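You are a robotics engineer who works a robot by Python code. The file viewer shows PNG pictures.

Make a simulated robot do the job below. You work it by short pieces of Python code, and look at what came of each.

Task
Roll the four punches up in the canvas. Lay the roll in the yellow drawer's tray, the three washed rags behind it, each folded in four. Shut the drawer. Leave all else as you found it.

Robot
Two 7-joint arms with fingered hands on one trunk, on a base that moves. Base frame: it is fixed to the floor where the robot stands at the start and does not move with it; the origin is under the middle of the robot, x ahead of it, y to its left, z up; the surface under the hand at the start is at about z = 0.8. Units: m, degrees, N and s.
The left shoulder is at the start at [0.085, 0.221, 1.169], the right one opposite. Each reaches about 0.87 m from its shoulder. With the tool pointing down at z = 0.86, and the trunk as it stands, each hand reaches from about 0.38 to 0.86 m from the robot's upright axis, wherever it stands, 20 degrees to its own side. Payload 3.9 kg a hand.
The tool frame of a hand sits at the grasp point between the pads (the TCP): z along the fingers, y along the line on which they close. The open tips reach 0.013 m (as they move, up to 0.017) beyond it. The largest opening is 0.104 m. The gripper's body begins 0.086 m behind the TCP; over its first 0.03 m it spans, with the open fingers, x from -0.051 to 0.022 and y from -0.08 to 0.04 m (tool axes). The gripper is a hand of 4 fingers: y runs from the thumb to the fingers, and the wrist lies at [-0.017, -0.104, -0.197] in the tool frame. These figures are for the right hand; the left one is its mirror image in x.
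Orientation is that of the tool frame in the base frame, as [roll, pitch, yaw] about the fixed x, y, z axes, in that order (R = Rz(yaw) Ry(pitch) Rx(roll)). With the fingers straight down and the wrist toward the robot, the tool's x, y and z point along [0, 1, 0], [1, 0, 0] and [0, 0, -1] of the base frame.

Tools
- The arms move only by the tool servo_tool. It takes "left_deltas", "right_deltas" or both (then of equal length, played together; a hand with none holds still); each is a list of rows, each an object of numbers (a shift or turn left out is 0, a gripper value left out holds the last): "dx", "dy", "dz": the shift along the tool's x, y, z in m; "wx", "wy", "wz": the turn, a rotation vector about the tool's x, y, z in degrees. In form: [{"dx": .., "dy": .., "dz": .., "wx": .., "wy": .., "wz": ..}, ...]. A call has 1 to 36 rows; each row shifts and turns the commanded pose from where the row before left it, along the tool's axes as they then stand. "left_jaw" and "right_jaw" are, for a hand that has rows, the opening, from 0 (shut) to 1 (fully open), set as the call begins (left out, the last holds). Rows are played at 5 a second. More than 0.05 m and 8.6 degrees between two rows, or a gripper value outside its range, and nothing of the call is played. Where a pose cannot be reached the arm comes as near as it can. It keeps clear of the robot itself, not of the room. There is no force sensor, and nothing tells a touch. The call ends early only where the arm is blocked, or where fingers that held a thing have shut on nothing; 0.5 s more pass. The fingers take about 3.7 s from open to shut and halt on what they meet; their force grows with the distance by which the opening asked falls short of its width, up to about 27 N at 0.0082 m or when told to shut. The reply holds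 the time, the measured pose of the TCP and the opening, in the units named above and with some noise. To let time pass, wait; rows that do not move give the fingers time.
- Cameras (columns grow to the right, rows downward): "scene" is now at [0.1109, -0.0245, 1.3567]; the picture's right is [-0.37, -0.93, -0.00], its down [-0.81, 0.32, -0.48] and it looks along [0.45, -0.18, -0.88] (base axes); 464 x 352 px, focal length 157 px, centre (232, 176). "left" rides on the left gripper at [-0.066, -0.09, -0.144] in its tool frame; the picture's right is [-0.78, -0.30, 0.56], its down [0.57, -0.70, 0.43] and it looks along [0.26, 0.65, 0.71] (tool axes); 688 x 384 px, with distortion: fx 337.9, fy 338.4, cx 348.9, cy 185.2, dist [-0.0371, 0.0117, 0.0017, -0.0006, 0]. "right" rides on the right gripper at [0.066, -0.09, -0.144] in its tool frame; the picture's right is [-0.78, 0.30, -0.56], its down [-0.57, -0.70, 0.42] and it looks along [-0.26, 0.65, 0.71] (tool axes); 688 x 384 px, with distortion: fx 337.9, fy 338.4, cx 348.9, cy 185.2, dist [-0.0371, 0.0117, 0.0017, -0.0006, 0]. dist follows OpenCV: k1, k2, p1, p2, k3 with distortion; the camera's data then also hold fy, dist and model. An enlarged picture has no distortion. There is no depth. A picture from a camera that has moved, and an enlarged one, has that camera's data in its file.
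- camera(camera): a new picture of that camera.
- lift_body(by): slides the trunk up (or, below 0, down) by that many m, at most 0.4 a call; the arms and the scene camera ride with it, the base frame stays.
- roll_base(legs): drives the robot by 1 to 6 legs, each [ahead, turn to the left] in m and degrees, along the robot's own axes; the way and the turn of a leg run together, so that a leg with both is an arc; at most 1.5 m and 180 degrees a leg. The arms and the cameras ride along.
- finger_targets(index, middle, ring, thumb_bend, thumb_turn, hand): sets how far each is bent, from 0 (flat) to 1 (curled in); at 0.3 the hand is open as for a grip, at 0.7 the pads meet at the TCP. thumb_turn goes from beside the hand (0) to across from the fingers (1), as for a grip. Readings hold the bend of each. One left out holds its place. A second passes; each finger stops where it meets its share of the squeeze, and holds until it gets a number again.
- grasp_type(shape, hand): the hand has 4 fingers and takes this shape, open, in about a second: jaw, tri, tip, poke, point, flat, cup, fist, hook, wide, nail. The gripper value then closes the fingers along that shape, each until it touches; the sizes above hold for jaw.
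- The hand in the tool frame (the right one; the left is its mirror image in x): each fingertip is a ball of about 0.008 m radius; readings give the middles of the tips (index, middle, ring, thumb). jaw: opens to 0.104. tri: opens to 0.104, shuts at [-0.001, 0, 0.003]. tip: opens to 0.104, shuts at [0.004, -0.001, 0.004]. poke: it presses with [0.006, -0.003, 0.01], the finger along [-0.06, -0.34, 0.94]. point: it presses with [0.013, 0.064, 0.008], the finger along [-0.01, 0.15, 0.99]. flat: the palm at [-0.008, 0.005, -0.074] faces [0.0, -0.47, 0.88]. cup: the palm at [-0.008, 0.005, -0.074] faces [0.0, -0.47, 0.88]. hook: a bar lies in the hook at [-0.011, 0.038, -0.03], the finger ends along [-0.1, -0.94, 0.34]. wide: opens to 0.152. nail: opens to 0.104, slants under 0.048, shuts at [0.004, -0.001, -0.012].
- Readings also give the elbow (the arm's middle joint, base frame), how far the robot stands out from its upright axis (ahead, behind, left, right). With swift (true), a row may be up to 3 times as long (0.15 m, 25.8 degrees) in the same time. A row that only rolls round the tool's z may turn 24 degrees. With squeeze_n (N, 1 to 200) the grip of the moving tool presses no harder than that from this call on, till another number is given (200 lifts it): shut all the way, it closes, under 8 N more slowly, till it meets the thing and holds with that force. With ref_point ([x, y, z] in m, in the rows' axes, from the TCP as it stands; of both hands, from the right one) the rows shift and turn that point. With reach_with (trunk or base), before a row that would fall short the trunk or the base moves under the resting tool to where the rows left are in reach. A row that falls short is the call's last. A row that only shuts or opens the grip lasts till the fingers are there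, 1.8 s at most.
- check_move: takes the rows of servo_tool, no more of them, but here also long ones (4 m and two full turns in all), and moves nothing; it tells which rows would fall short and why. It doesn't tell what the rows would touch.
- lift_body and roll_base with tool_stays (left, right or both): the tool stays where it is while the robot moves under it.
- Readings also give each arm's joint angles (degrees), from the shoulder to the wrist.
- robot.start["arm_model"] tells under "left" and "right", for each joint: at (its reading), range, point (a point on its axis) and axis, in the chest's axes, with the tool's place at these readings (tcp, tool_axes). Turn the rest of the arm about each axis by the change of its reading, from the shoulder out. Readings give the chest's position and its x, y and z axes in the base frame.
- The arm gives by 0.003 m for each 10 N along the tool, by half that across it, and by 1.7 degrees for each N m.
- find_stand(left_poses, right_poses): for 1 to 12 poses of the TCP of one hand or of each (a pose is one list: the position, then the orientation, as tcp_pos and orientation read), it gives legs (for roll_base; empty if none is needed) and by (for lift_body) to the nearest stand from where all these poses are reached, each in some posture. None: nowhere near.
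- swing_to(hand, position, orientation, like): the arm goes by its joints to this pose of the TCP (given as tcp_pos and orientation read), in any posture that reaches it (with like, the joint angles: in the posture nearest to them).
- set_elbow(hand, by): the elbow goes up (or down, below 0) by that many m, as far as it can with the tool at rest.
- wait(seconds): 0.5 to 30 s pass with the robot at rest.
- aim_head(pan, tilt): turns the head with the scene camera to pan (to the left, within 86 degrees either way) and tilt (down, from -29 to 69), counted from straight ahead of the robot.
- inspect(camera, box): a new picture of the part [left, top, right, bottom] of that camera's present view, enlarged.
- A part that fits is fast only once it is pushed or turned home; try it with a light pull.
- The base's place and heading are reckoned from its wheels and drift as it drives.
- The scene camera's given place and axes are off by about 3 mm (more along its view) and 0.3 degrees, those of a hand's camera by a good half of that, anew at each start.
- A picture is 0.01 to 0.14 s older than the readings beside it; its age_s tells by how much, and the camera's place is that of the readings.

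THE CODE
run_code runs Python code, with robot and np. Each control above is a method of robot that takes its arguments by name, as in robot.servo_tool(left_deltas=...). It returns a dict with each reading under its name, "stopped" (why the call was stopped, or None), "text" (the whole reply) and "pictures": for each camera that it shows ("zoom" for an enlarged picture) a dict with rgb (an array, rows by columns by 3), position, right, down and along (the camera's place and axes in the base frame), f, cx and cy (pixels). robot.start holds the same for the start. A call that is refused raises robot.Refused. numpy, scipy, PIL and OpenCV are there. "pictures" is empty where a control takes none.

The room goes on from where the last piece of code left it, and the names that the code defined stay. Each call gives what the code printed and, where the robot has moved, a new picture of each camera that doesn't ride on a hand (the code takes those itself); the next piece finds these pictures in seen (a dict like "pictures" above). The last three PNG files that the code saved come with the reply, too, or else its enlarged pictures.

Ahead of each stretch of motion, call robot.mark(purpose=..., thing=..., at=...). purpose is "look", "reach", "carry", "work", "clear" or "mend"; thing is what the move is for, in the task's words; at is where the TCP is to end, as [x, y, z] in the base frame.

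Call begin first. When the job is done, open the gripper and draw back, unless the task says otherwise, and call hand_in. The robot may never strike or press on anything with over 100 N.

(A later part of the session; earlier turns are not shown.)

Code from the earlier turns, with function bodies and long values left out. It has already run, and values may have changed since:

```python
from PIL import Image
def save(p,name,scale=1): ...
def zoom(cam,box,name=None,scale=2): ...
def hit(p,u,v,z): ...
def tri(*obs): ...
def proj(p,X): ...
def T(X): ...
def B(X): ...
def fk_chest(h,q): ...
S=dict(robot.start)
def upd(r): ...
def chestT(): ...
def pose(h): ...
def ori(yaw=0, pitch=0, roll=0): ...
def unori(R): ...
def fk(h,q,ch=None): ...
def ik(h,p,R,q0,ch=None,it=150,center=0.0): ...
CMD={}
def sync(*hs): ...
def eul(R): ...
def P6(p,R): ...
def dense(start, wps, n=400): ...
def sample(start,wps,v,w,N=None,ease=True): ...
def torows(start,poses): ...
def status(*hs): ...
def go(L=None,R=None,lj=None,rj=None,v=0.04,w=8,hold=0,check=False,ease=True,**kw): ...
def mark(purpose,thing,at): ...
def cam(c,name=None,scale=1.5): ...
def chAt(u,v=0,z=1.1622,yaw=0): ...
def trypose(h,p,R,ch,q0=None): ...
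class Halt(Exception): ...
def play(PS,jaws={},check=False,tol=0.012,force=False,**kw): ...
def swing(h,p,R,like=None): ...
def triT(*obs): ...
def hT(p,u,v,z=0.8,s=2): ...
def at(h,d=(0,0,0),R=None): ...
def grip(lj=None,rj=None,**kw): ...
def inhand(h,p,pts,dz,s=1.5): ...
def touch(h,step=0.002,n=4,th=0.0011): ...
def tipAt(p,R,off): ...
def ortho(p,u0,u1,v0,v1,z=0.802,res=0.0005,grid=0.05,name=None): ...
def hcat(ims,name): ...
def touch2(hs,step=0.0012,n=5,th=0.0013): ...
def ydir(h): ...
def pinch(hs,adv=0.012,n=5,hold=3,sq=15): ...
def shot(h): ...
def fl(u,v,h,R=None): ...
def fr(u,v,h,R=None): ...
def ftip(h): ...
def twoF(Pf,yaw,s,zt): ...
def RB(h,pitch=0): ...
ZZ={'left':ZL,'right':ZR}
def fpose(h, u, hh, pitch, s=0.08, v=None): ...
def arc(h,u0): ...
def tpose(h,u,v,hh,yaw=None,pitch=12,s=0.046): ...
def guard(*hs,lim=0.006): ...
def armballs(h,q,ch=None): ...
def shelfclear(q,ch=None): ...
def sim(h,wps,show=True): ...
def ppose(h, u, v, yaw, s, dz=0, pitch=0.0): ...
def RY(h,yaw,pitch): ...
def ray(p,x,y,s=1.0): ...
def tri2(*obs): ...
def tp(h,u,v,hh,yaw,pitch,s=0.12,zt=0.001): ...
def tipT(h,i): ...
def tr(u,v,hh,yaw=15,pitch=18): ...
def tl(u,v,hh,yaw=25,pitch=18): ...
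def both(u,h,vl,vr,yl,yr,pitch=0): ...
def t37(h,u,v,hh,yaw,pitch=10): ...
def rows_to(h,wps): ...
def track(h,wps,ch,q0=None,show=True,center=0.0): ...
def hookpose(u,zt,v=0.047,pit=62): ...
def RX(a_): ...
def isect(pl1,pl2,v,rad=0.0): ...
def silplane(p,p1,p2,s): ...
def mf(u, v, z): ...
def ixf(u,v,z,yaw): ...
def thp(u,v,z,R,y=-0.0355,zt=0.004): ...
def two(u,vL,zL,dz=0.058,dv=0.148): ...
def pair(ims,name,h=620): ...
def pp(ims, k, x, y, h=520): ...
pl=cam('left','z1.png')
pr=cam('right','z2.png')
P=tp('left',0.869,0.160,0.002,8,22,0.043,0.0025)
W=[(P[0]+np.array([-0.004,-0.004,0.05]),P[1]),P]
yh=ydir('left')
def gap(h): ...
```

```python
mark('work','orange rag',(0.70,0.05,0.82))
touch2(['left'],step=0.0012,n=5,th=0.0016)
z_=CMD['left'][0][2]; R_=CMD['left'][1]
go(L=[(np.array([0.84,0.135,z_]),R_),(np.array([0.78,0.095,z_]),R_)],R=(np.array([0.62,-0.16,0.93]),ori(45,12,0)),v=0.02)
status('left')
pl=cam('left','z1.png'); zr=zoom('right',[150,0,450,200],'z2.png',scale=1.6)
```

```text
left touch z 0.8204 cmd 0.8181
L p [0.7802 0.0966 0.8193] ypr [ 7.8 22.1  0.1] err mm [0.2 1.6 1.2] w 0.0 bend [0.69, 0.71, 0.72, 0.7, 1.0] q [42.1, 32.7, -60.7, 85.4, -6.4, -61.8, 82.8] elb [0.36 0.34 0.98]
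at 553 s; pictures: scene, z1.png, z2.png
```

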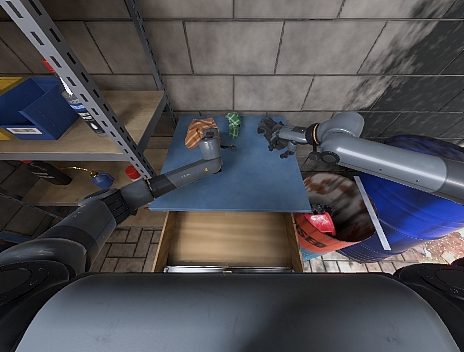

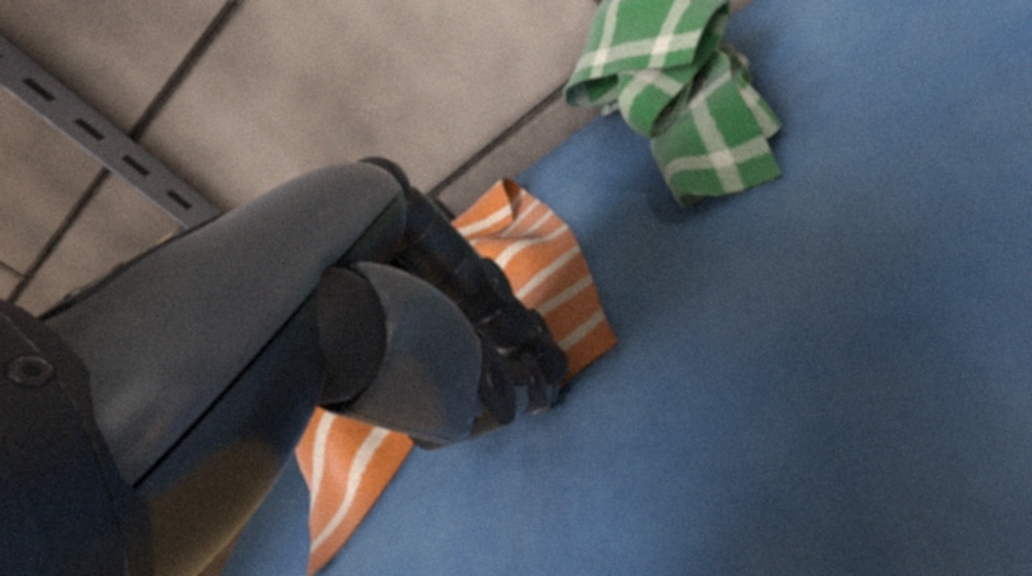

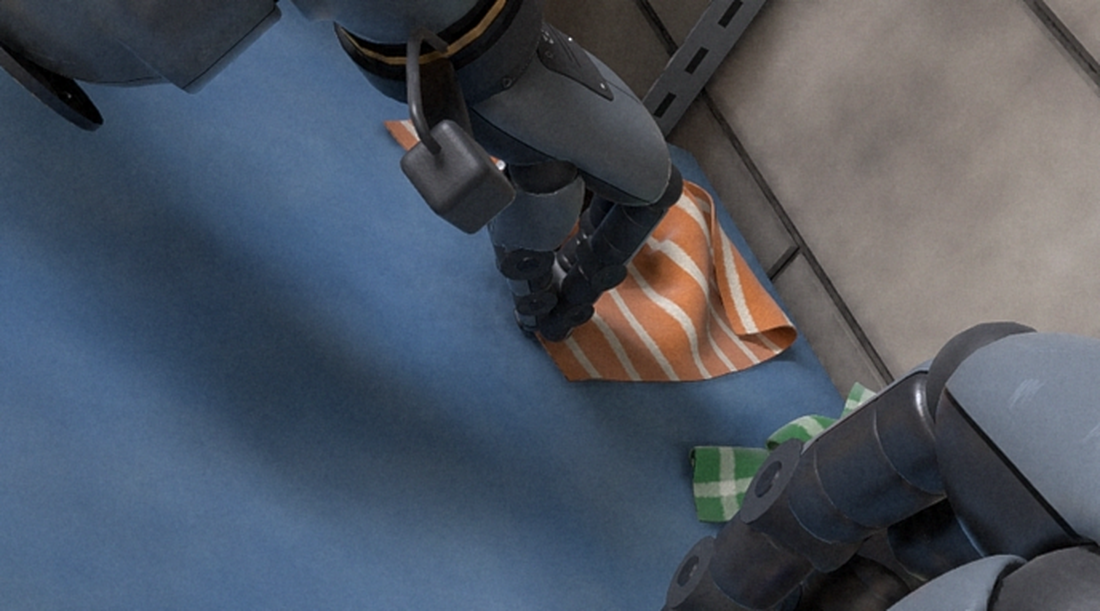

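```python
mark('work','orange rag',(0.59,-0.02,0.82))
R2_=ori(-12,20,0)
W=[(np.array([0.70,0.035,z_]),ori(0,21,0)),(np.array([0.59,-0.02,z_]),R2_)]
sim('left',W+[(np.array([0.58,0.02,0.86]),R2_),(np.array([0.58,0.19,0.92]),ori(-35,10,0))])
go(L=W,R=(np.array([0.60,-0.22,0.93]),ori(45,12,0)),v=0.025)
status('left')
go(L=[(np.array([0.585,-0.015,0.84]),R2_),(np.array([0.57,0.08,0.89]),ori(-25,12,0)),(np.array([0.56,0.21,0.91]),ori(-45,8,0))],lj=0.37,v=0.04)
ps=zoom('scene',[150,112,310,215],None)
ortho(ps,0.42,1.0,-0.30,0.34,z=0.805,res=0.0007,grid=0.05,name='o.png')
pl=cam('left','z1.png'); pr=cam('right','z2.png')
```

```text
left min shelf clearance 0.054 max err 0.000 q [ 33.  94. -51. 138.  49. -31.  41.] elb [0.22 0.51 1.18] wr [0.48 0.28 1.1 ]
L p [ 0.5903 -0.0192  0.8169] ypr [-12.3  20.    0.3] err mm [ 0.3  0.8 -1.2] w 0.0 bend [0.7, 0.71, 0.71, 0.72, 1.0] q [32.8, 36.1, -72.3, 115.6, -14.5, -70.8, 79.2] elb [0.32 0.36 0.95]
at 559 s; pictures: scene, o.png, z1.png, z2.png
```

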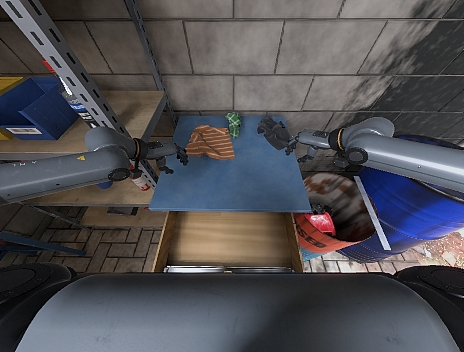

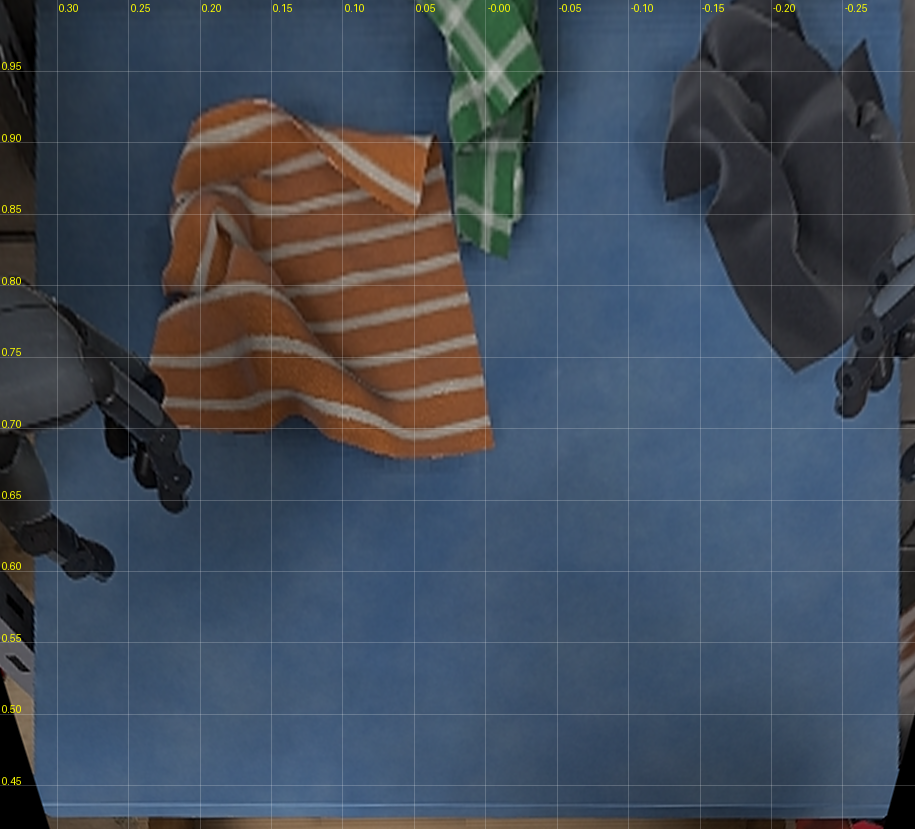

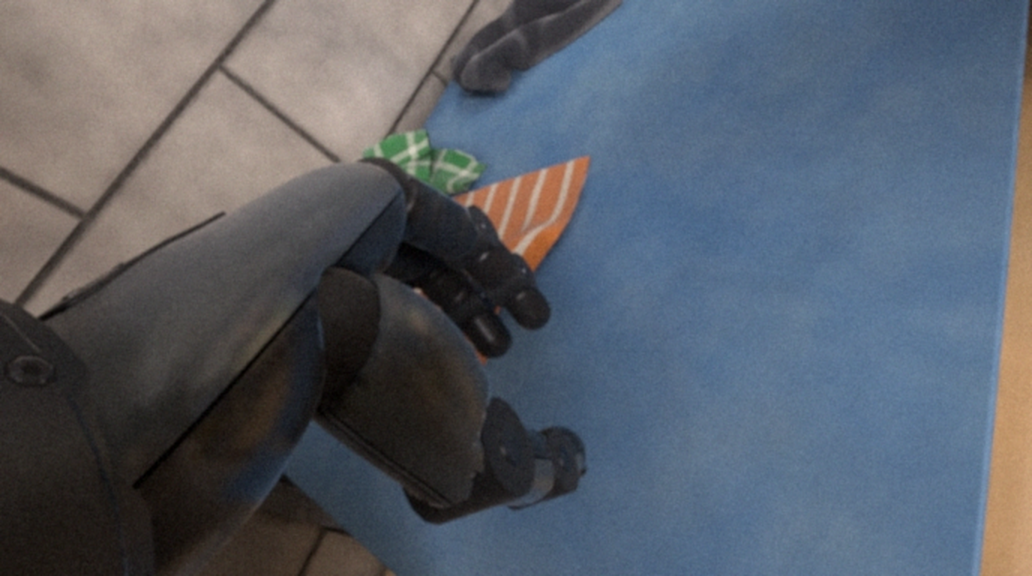

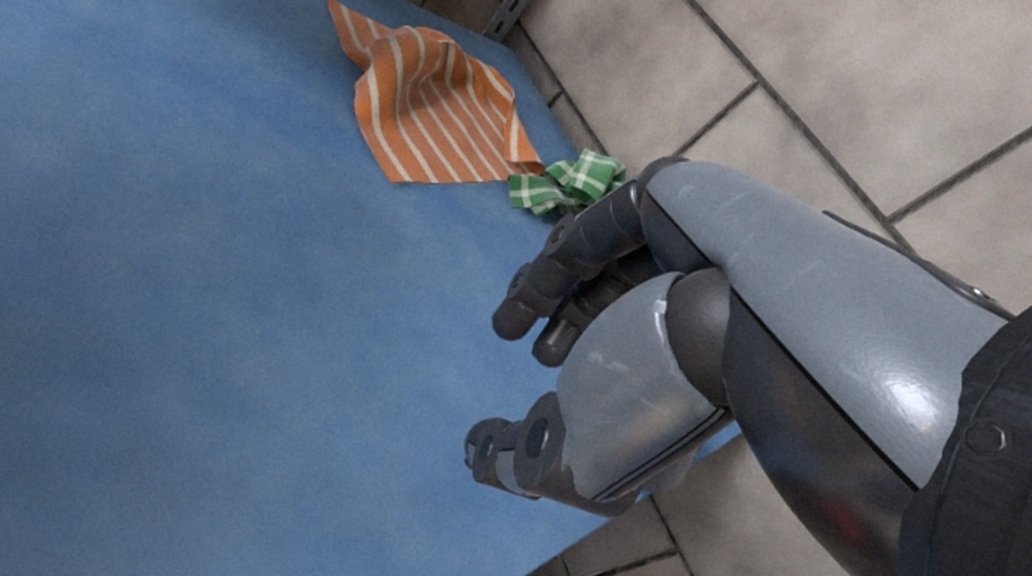

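```python
print('B',tri2((pl,589,156,1.5),(pr,390,182,1.5)),hT(pr,390,182,0.803,1.5))
Bc=hT(pr,390,182,0.803,1.5)
P=ppose('right',Bc[0]+0.007,Bc[1]+0.008,48,0.054,0.002,0.5)
mark('reach','orange rag',P[0])
go(R=[(P[0]+np.array([-0.01,-0.01,0.04]),P[1]),P],rj=0.37,v=0.035)
touch2(['right'],step=0.0012,n=6,th=0.002)
status('right')
zr=zoom('right',[200,130,460,384],'z2.png',scale=1.6)
pl=zoom('left',[300,50,480,230],'z1.png',scale=1.6)
```

```text
B (array([ 0.6945, -0.0034,  0.8049]), np.float64(0.3)) [ 0.6969 -0.0014  0.803 ]
right touch z 0.8146 cmd 0.8124
R p [0.7217 0.0269 0.8146] ypr [48.1  0.4 -0.1] err mm [-0.3  0.2  2.2] w 0.0402 bend [0.56, 0.55, 0.55, 0.54, 1.0] q [57.8, 34.5, -65.7, 86.2, 56.7, -48.5, 16.4] elb [ 0.42 -0.31  1.04]
at 563 s; pictures: scene, z2.png, z1.png
```

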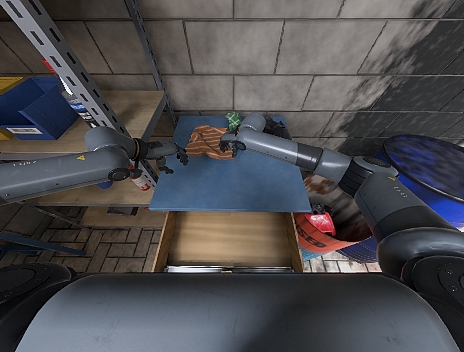

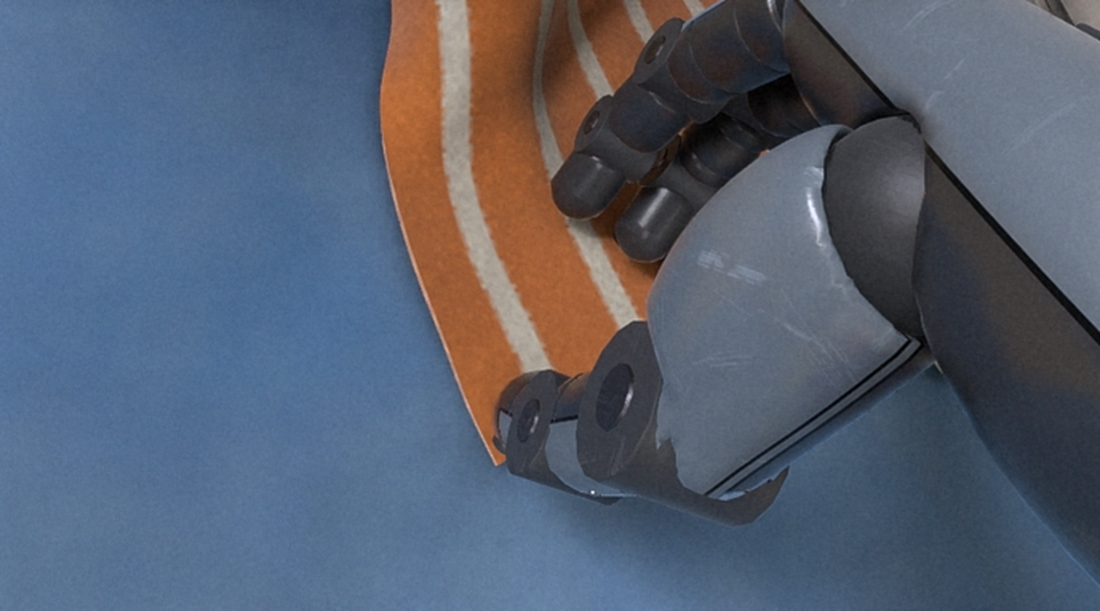

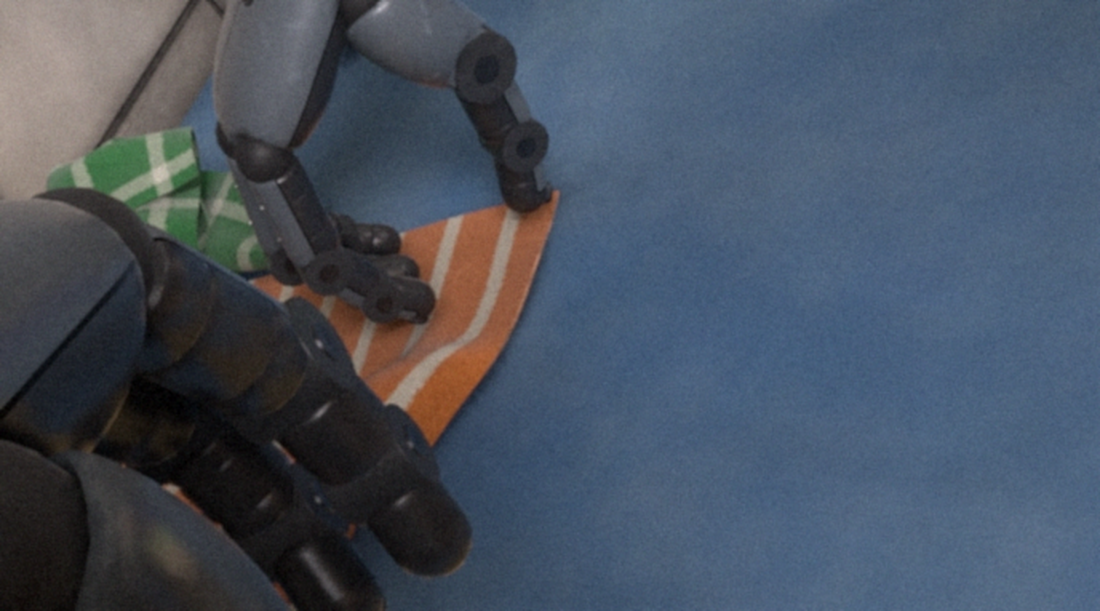

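```python
go(R=at('right',(0,0,-0.0012),ori(48,1.5,0)))
print(S['right_bend'], pose('right')[0]-CMD['right'][0])
pinch(['right'],adv=0.016,n=6,hold=3,sq=20)
status('right'); print(gap('right'))
zr=zoom('right',[200,130,460,384],'z2.png',scale=1.6)
pl=zoom('left',[300,50,480,230],'z1.png',scale=1.6)
```

```text
[0.55, 0.55, 0.55, 0.57, 1.0] [-0.0008  0.0005  0.0042]
R p [0.732  0.0394 0.8157] ypr [48.2  1.5 -0.4] err mm [-0.6  0.8  4.5] w 0.0 bend [0.7, 0.71, 0.72, 0.7, 1.0] q [58.8, 31.9, -65.8, 82.6, 56.7, -47.4, 15.5] elb [ 0.42 -0.3   1.04]
(np.float64(15.3), np.float64(18.5))
at 566 s; pictures: scene, z2.png, z1.png
```

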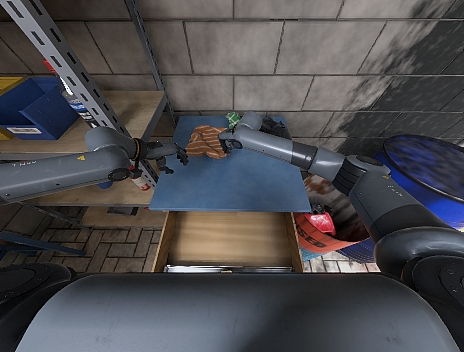

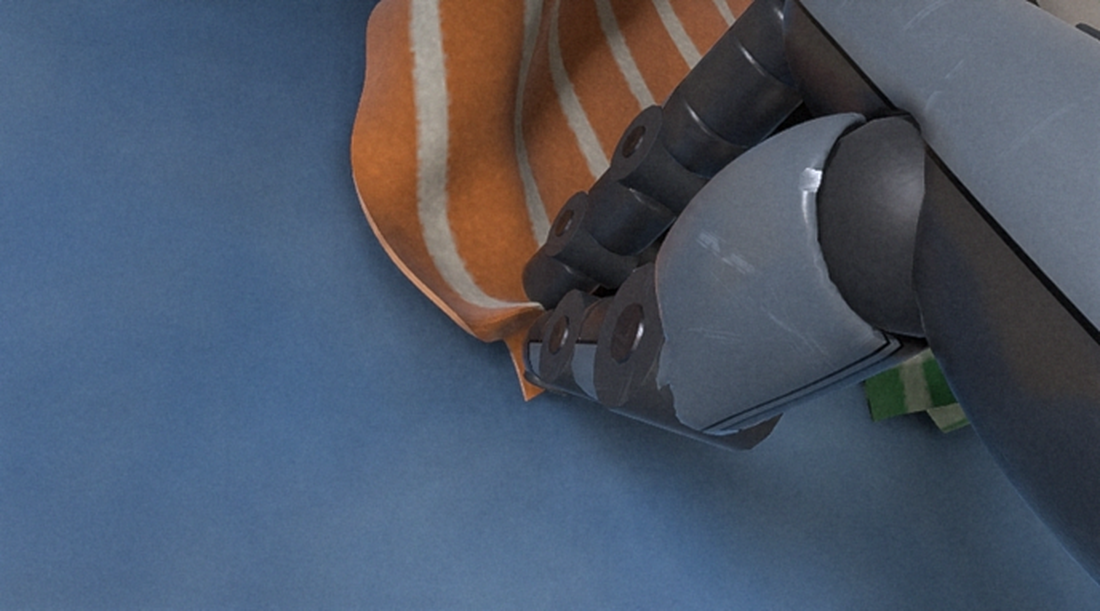

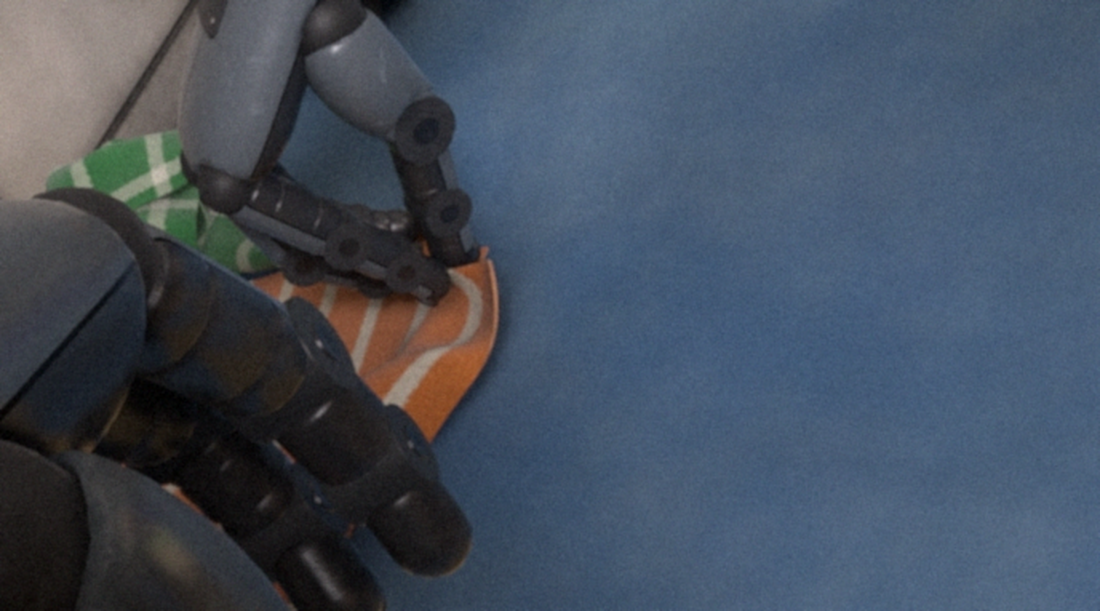

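```python
mark('work','orange rag',(0.585,-0.10,0.83))
Rh=ori(48,1.5,0)
go(R=[at('right',(-0.006,0,0.016)),(np.array([0.63,0.0,0.832]),Rh),(np.array([0.585,-0.10,0.83]),Rh)],v=0.03)
print(gap('right'))
ps=zoom('scene',[150,112,310,215],None)
ortho(ps,0.42,1.0,-0.30,0.34,z=0.805,res=0.0007,grid=0.05,name='o.png')
pl=cam('left','z1.png'); pr=cam('right','z2.png')
```

```text
(np.float64(14.0), np.float64(19.0))
at 568 s; pictures: scene, o.png, z1.png, z2.png
```

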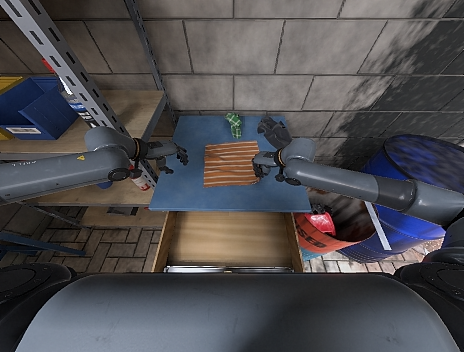

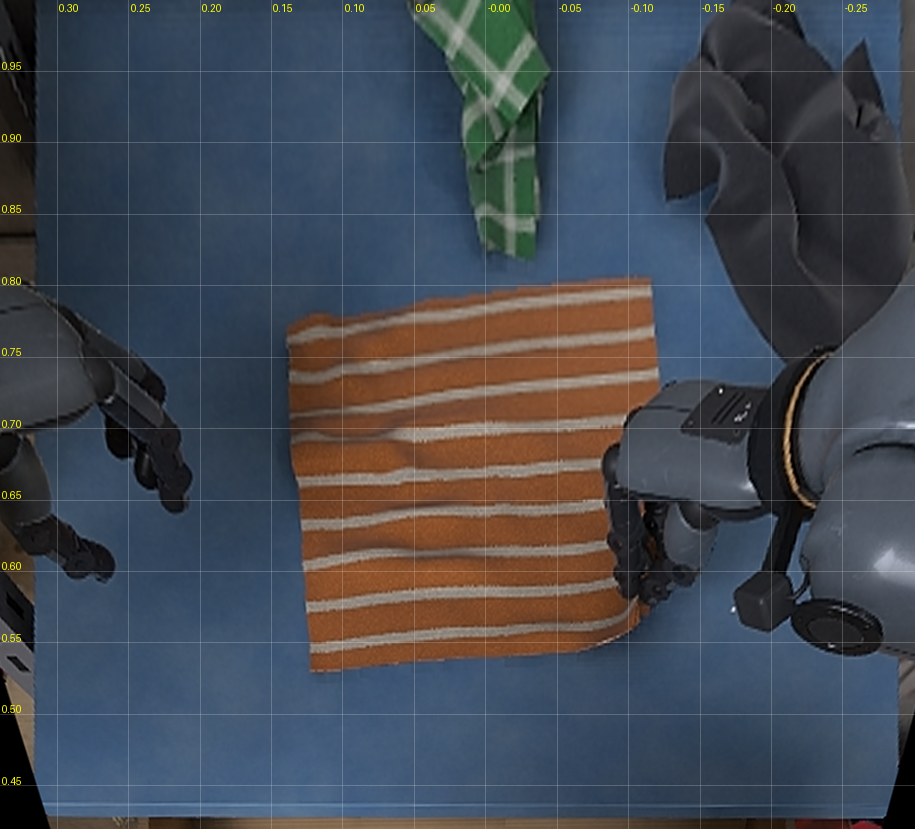

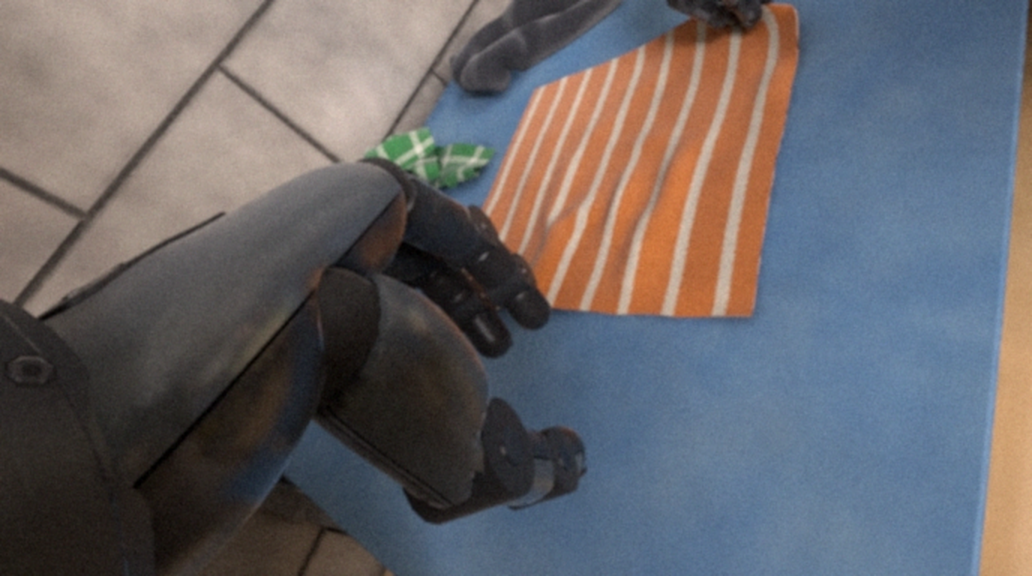

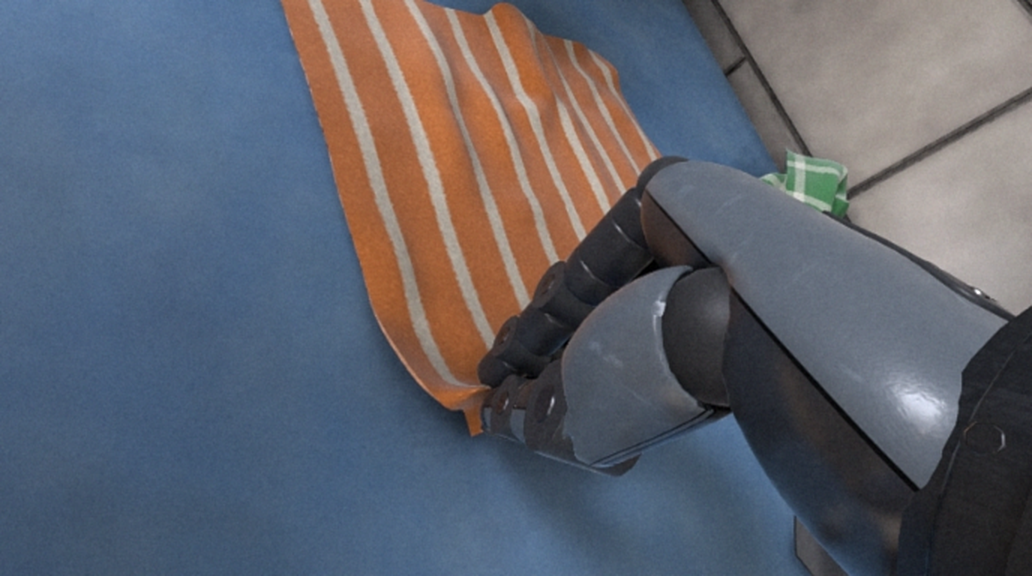

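```python
mark('clear','orange rag',(0.575,-0.105,0.86))
go(R=(np.array([0.580,-0.103,0.8165]),Rh),v=0.012)
yh=ydir('right')
play({'right':[at('right',-yh*0.016*min(1,(i+1)/6)) for i in range(7)]},{'right':0.37})
mark('reach','orange rag',(0.675,-0.10,0.85))
WL=[(np.array([0.62,0.15,0.885]),ori(-15,8,0)),(np.array([0.662,0.107,0.86]),ori(-2,1,0))]
WR=[at('right',(0,0,0.035)),(np.array([0.63,-0.11,0.865]),ori(25,1,0)),(np.array([0.675,-0.10,0.86]),ori(9,1,0))]
sim('left',WL); sim('right',WR)
go(L=WL,R=WR,v=0.035)
status()
ps=zoom('scene',[170,125,290,205],None)
ortho(ps,0.48,0.86,-0.22,0.22,z=0.805,res=0.0005,grid=0.05,name='o.png')
pl=cam('left','z1.png'); pr=cam('right','z2.png')
```

```text
left min shelf clearance 0.042 max err 0.000 q [ 46.  52. -61. 116.  29. -74.  71.] elb [0.35 0.41 1.04] wr [0.55 0.13 1.05]
right min shelf clearance 0.000 max err 0.000 q [ 44.  53. -58. 114.  32. -69.  62.] elb [ 0.36 -0.41  1.04] wr [ 0.57 -0.13  1.05]
L p [0.6611 0.1068 0.859 ] ypr [-1.8  0.7  0.1] err mm [-0.9 -0.2 -1. ] w 0.0402 bend [0.55, 0.55, 0.55, 0.53, 1.0] q [45.7, 52.1, -60.9, 115.8, 29.0, -74.3, 71.3] elb [0.35 0.41 1.04]
R p [ 0.6751 -0.1001  0.8591] ypr [ 9.3  1.1 -0.1] err mm [ 0.1 -0.1 -0.9] w 0.0394 bend [0.55, 0.55, 0.55, 0.55, 1.0] q [44.0, 53.1, -57.9, 114.1, 31.4, -68.8, 62.2] elb [ 0.35 -0.41  1.04]
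at 572 s; pictures: scene, o.png, z1.png, z2.png
```

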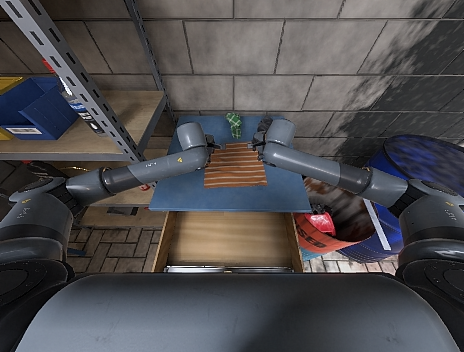

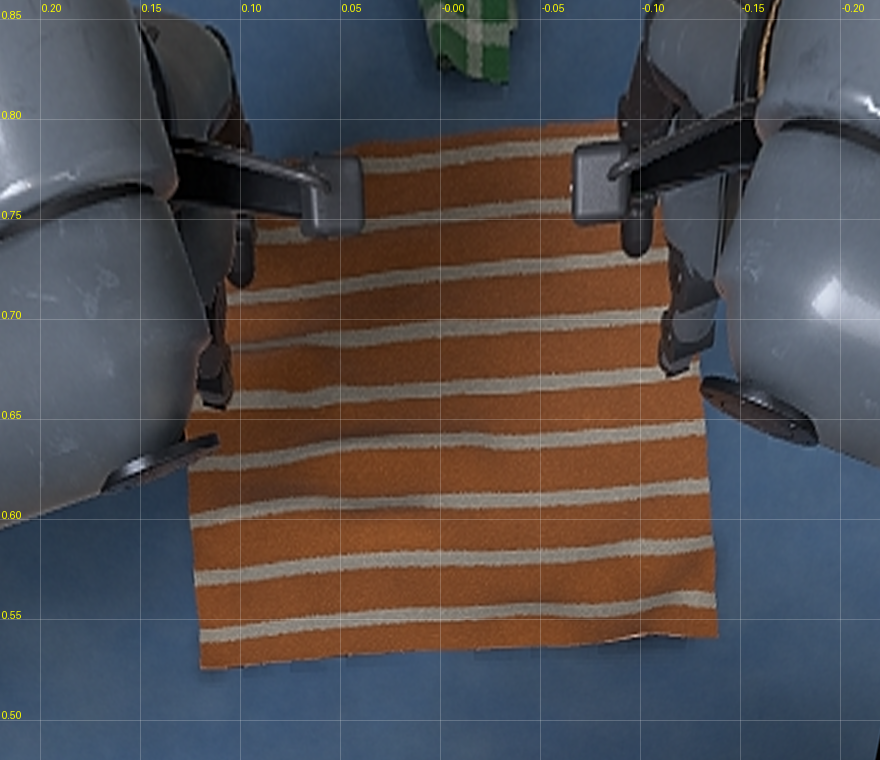

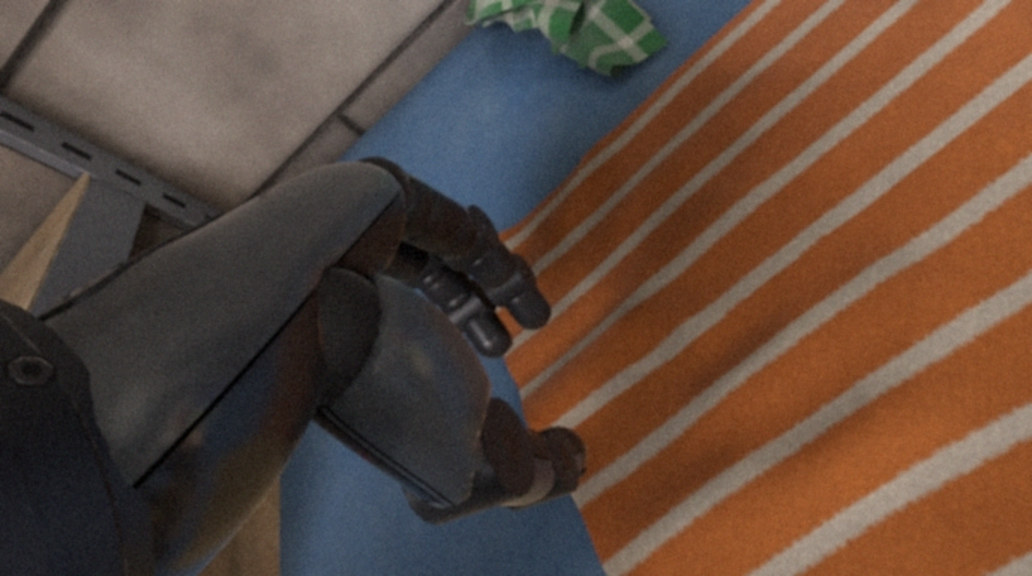

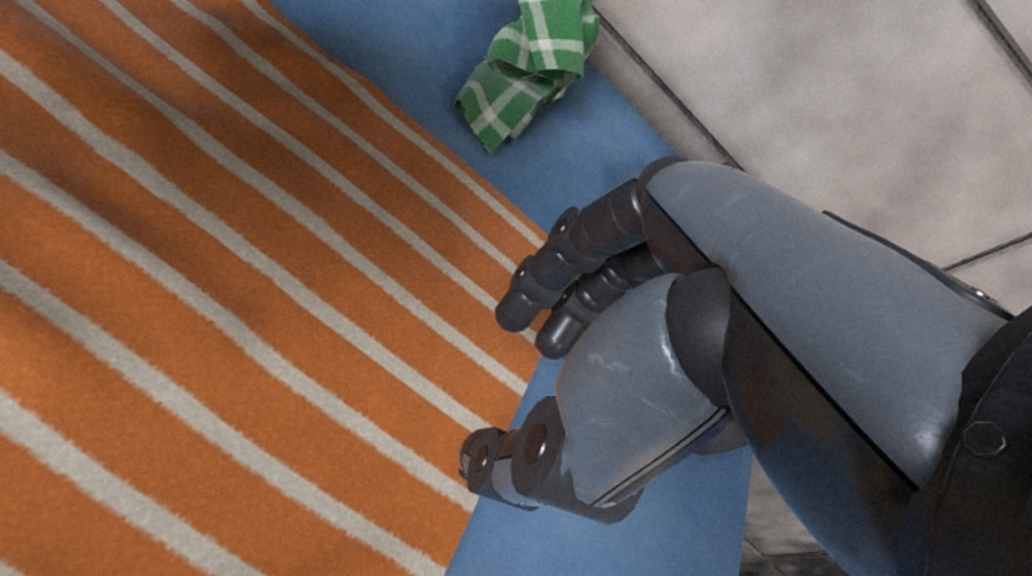

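```python
a=ortho(pl,0.58,0.80,0.0,0.17,z=0.807,res=0.0003,grid=0.02); b=ortho(pr,0.58,0.80,-0.17,0.0,z=0.803,res=0.0003,grid=0.02)
def side(a,b,name):
    W_=Image.new('RGB',(a.width+b.width+6,max(a.height,b.height))); W_.paste(a,(0,0)); W_.paste(b,(a.width+6,0)); W_.save(name)
side(a,b,'o.png')
```

```text
at 572 s; pictures: o.png
```

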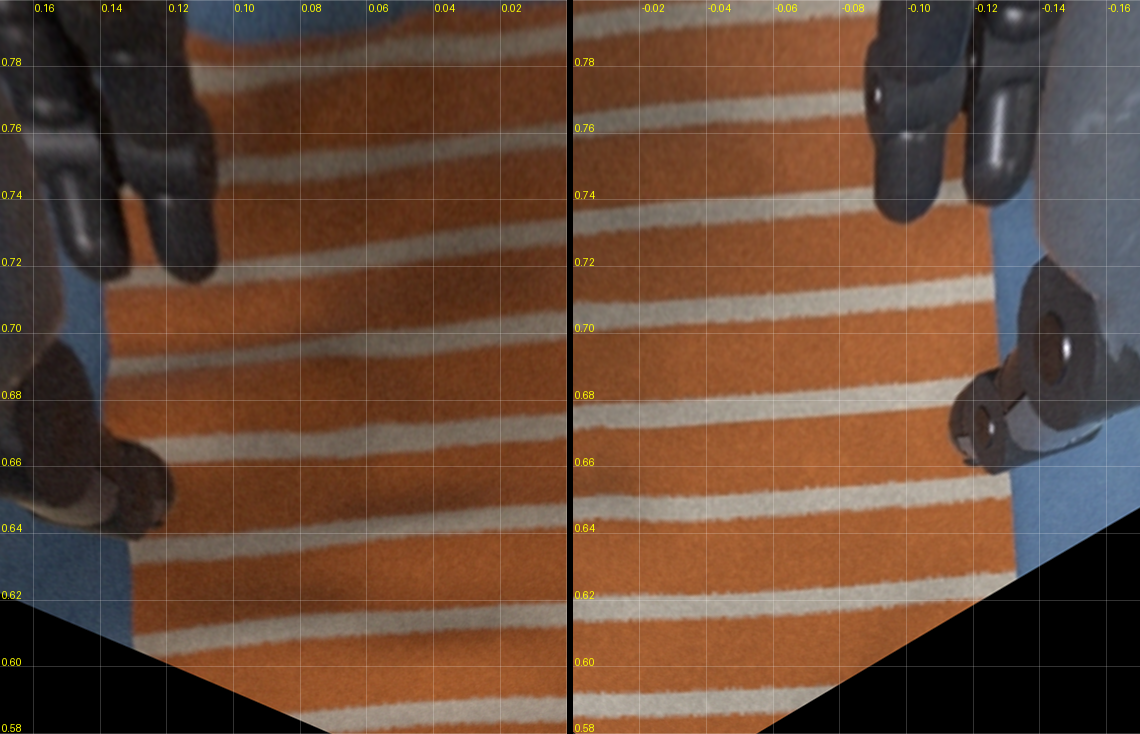

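```python
def cpose(h,u,v,yaw,dz=0.003,pitch=2.0):
    return (np.array([u,v,ZZ[h]+0.0125+dz]),ori(yaw,pitch,0))
def seat(hs,step=0.0013,n=7,th=0.003):
    for i in range(n):
        todo=[h for h in hs if pose(h)[0][2]-CMD[h][0][2]<th]
        if not todo: break
        play({h:[at(h,(0,0,-(step*1.6 if pose(h)[0][2]-CMD[h][0][2]<0.0005 else step)))] for h in todo})
    for h in hs: print(h,'z %.4f cmd %.4f'%(pose(h)[0][2],CMD[h][0][2]),S[h+'_bend'])
PL=cpose('left',0.664,0.108,0,-0.001); PR=cpose('right',0.681,-0.102,8,0.0)
mark('reach','orange rag',PR[0])
go(L=PL,R=PR,v=0.02)
seat(['left','right'])
zl=zoom('left',[240,130,500,384],None); zr=zoom('right',[190,130,450,384],None); pair([zl,zr],'z1.png',450)
```

```text
left z 0.8178 cmd 0.8142 [0.55, 0.55, 0.55, 0.55, 1.0]
right z 0.8156 cmd 0.8114 [0.55, 0.55, 0.55, 0.56, 1.0]
at 575 s; pictures: scene, z1.png
```

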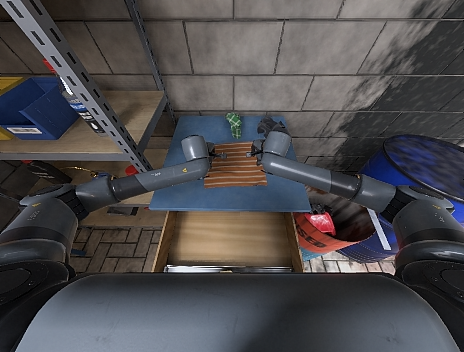

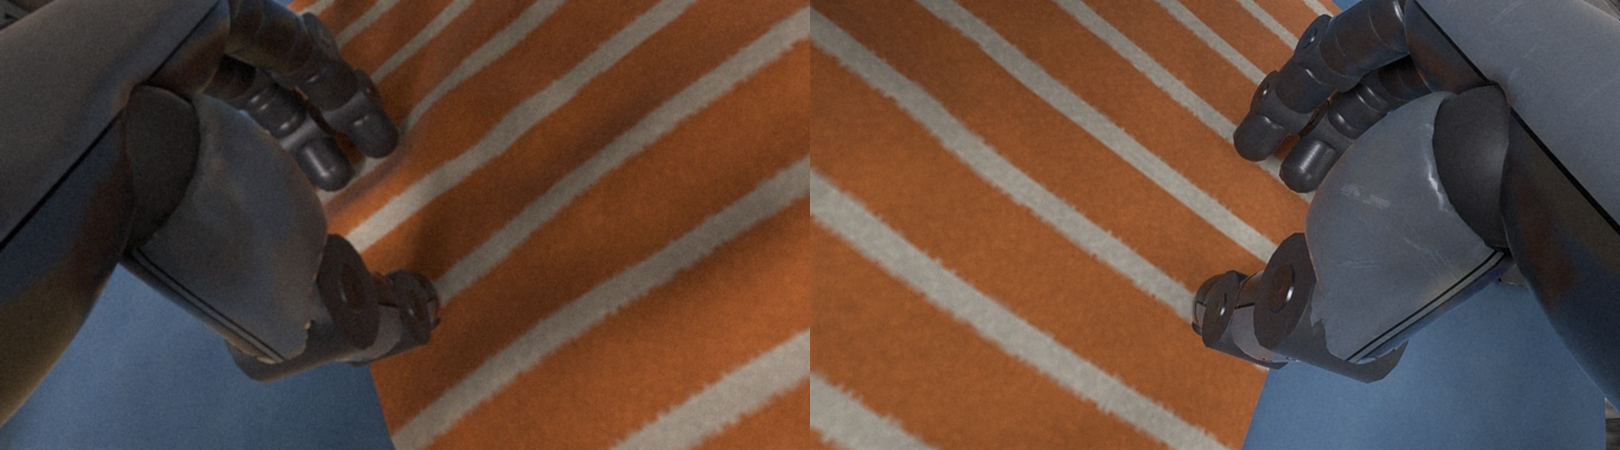

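```python
mark('work','orange rag',(0.70,-0.10,0.96))
pinch(['left','right'],adv=0.014,n=6,hold=3,sq=20)
print(gap('left'),gap('right'))
zl=zoom('left',[240,130,500,384],None); zr=zoom('right',[190,130,450,384],None); pair([zl,zr],'z1.png',450)
if min(gap('left')[0],gap('right')[0])>13.5:
    WL=[at('left',(0.003,0.001,0.03)),(np.array([0.69,0.111,0.955]),ori(-2,10,0))]
    WR=[at('right',(0.0,-0.001,0.03)),(np.array([0.692,-0.103,0.952]),ori(5,10,0))]
    sim('left',WL); sim('right',WR)
    go(L=WL,R=WR,v=0.025)
    print(gap('left'),gap('right')); status()
    ps=zoom('scene',[170,105,290,195],'z3.png',scale=2)
    pl=cam('left',None); pr=cam('right',None); pair([pl,pr],'z2.png',450)
```

```text
(np.float64(16.0), np.float64(20.3)) (np.float64(13.7), np.float64(11.8))
left min shelf clearance 0.098 max err 0.000 q [ 51.  56. -56. 119.  30. -76.  70.] elb [0.36 0.42 1.07] wr [0.55 0.13 1.13]
right min shelf clearance 0.000 max err 0.000 q [ 48.  56. -53. 119.  30. -74.  67.] elb [ 0.36 -0.41  1.06] wr [ 0.56 -0.13  1.13]
(np.float64(10.5), np.float64(12.3)) (np.float64(13.0), np.float64(13.8))
L p [0.6889 0.1107 0.9544] ypr [-2.2  9.6  0.2] err mm [-1.1 -0.3 -0.6] w 0.0 bend [0.72, 0.71, 0.72, 0.7, 1.0] q [50.9, 55.4, -55.3, 119.6, 29.8, -76.6, 70.0] elb [0.36 0.42 1.07]
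R p [ 0.6912 -0.1029  0.9508] ypr [ 5.2 10.1  0.1] err mm [-0.8  0.1 -1.2] w 0.0 bend [0.7, 0.71, 0.71, 0.7, 1.0] q [47.3, 55.9, -52.2, 120.1, 29.3, -74.3, 66.4] elb [ 0.36 -0.42  1.06]
at 580 s; pictures: scene, z1.png, z3.png, z2.png
```

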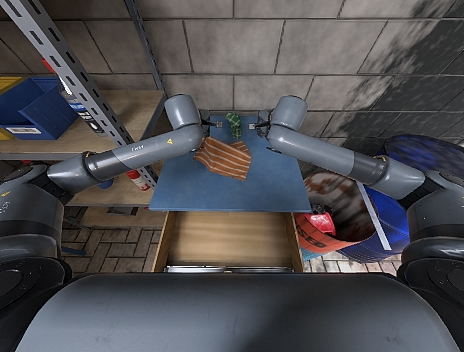

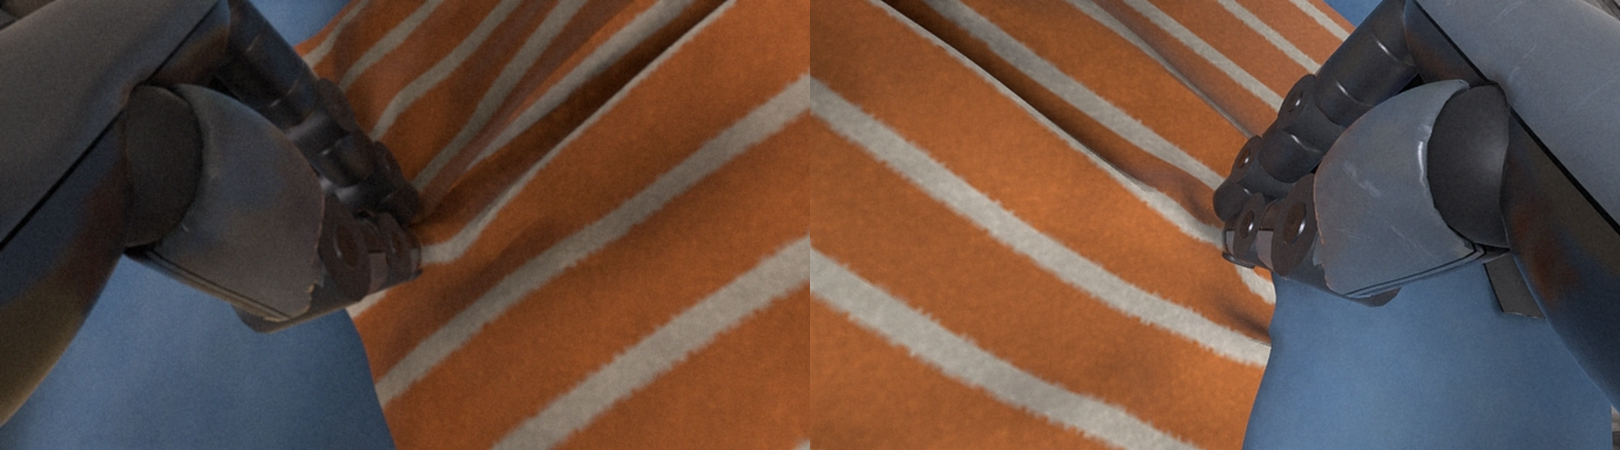

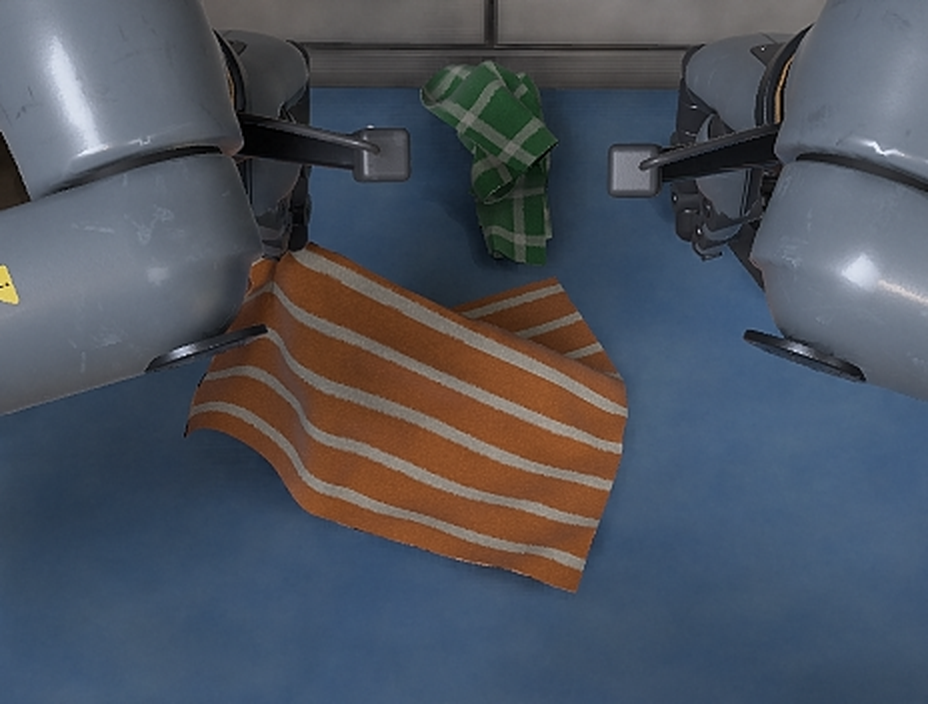

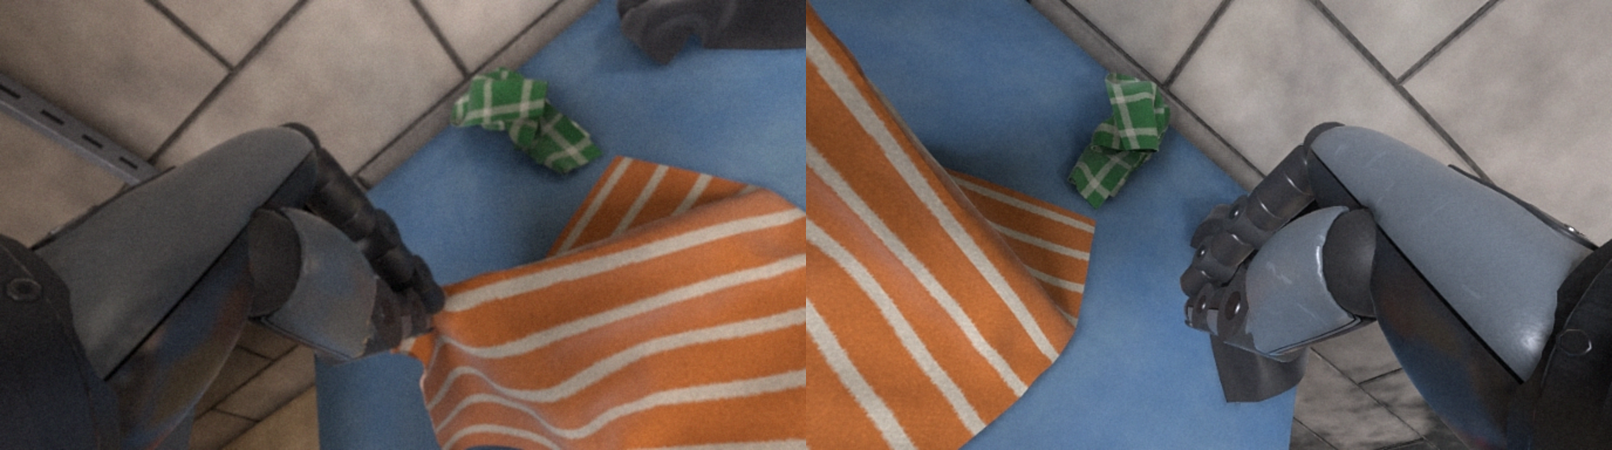

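```python
zr=zoom('right',[60,100,280,384],'z2.png',scale=2); zl=zoom('left',[440,100,688,330],'z1.png',scale=2); zs=zoom('scene',[215,135,260,185],'z3.png',scale=2)
```

```text
at 583 s; pictures: z2.png, z1.png, z3.png
```

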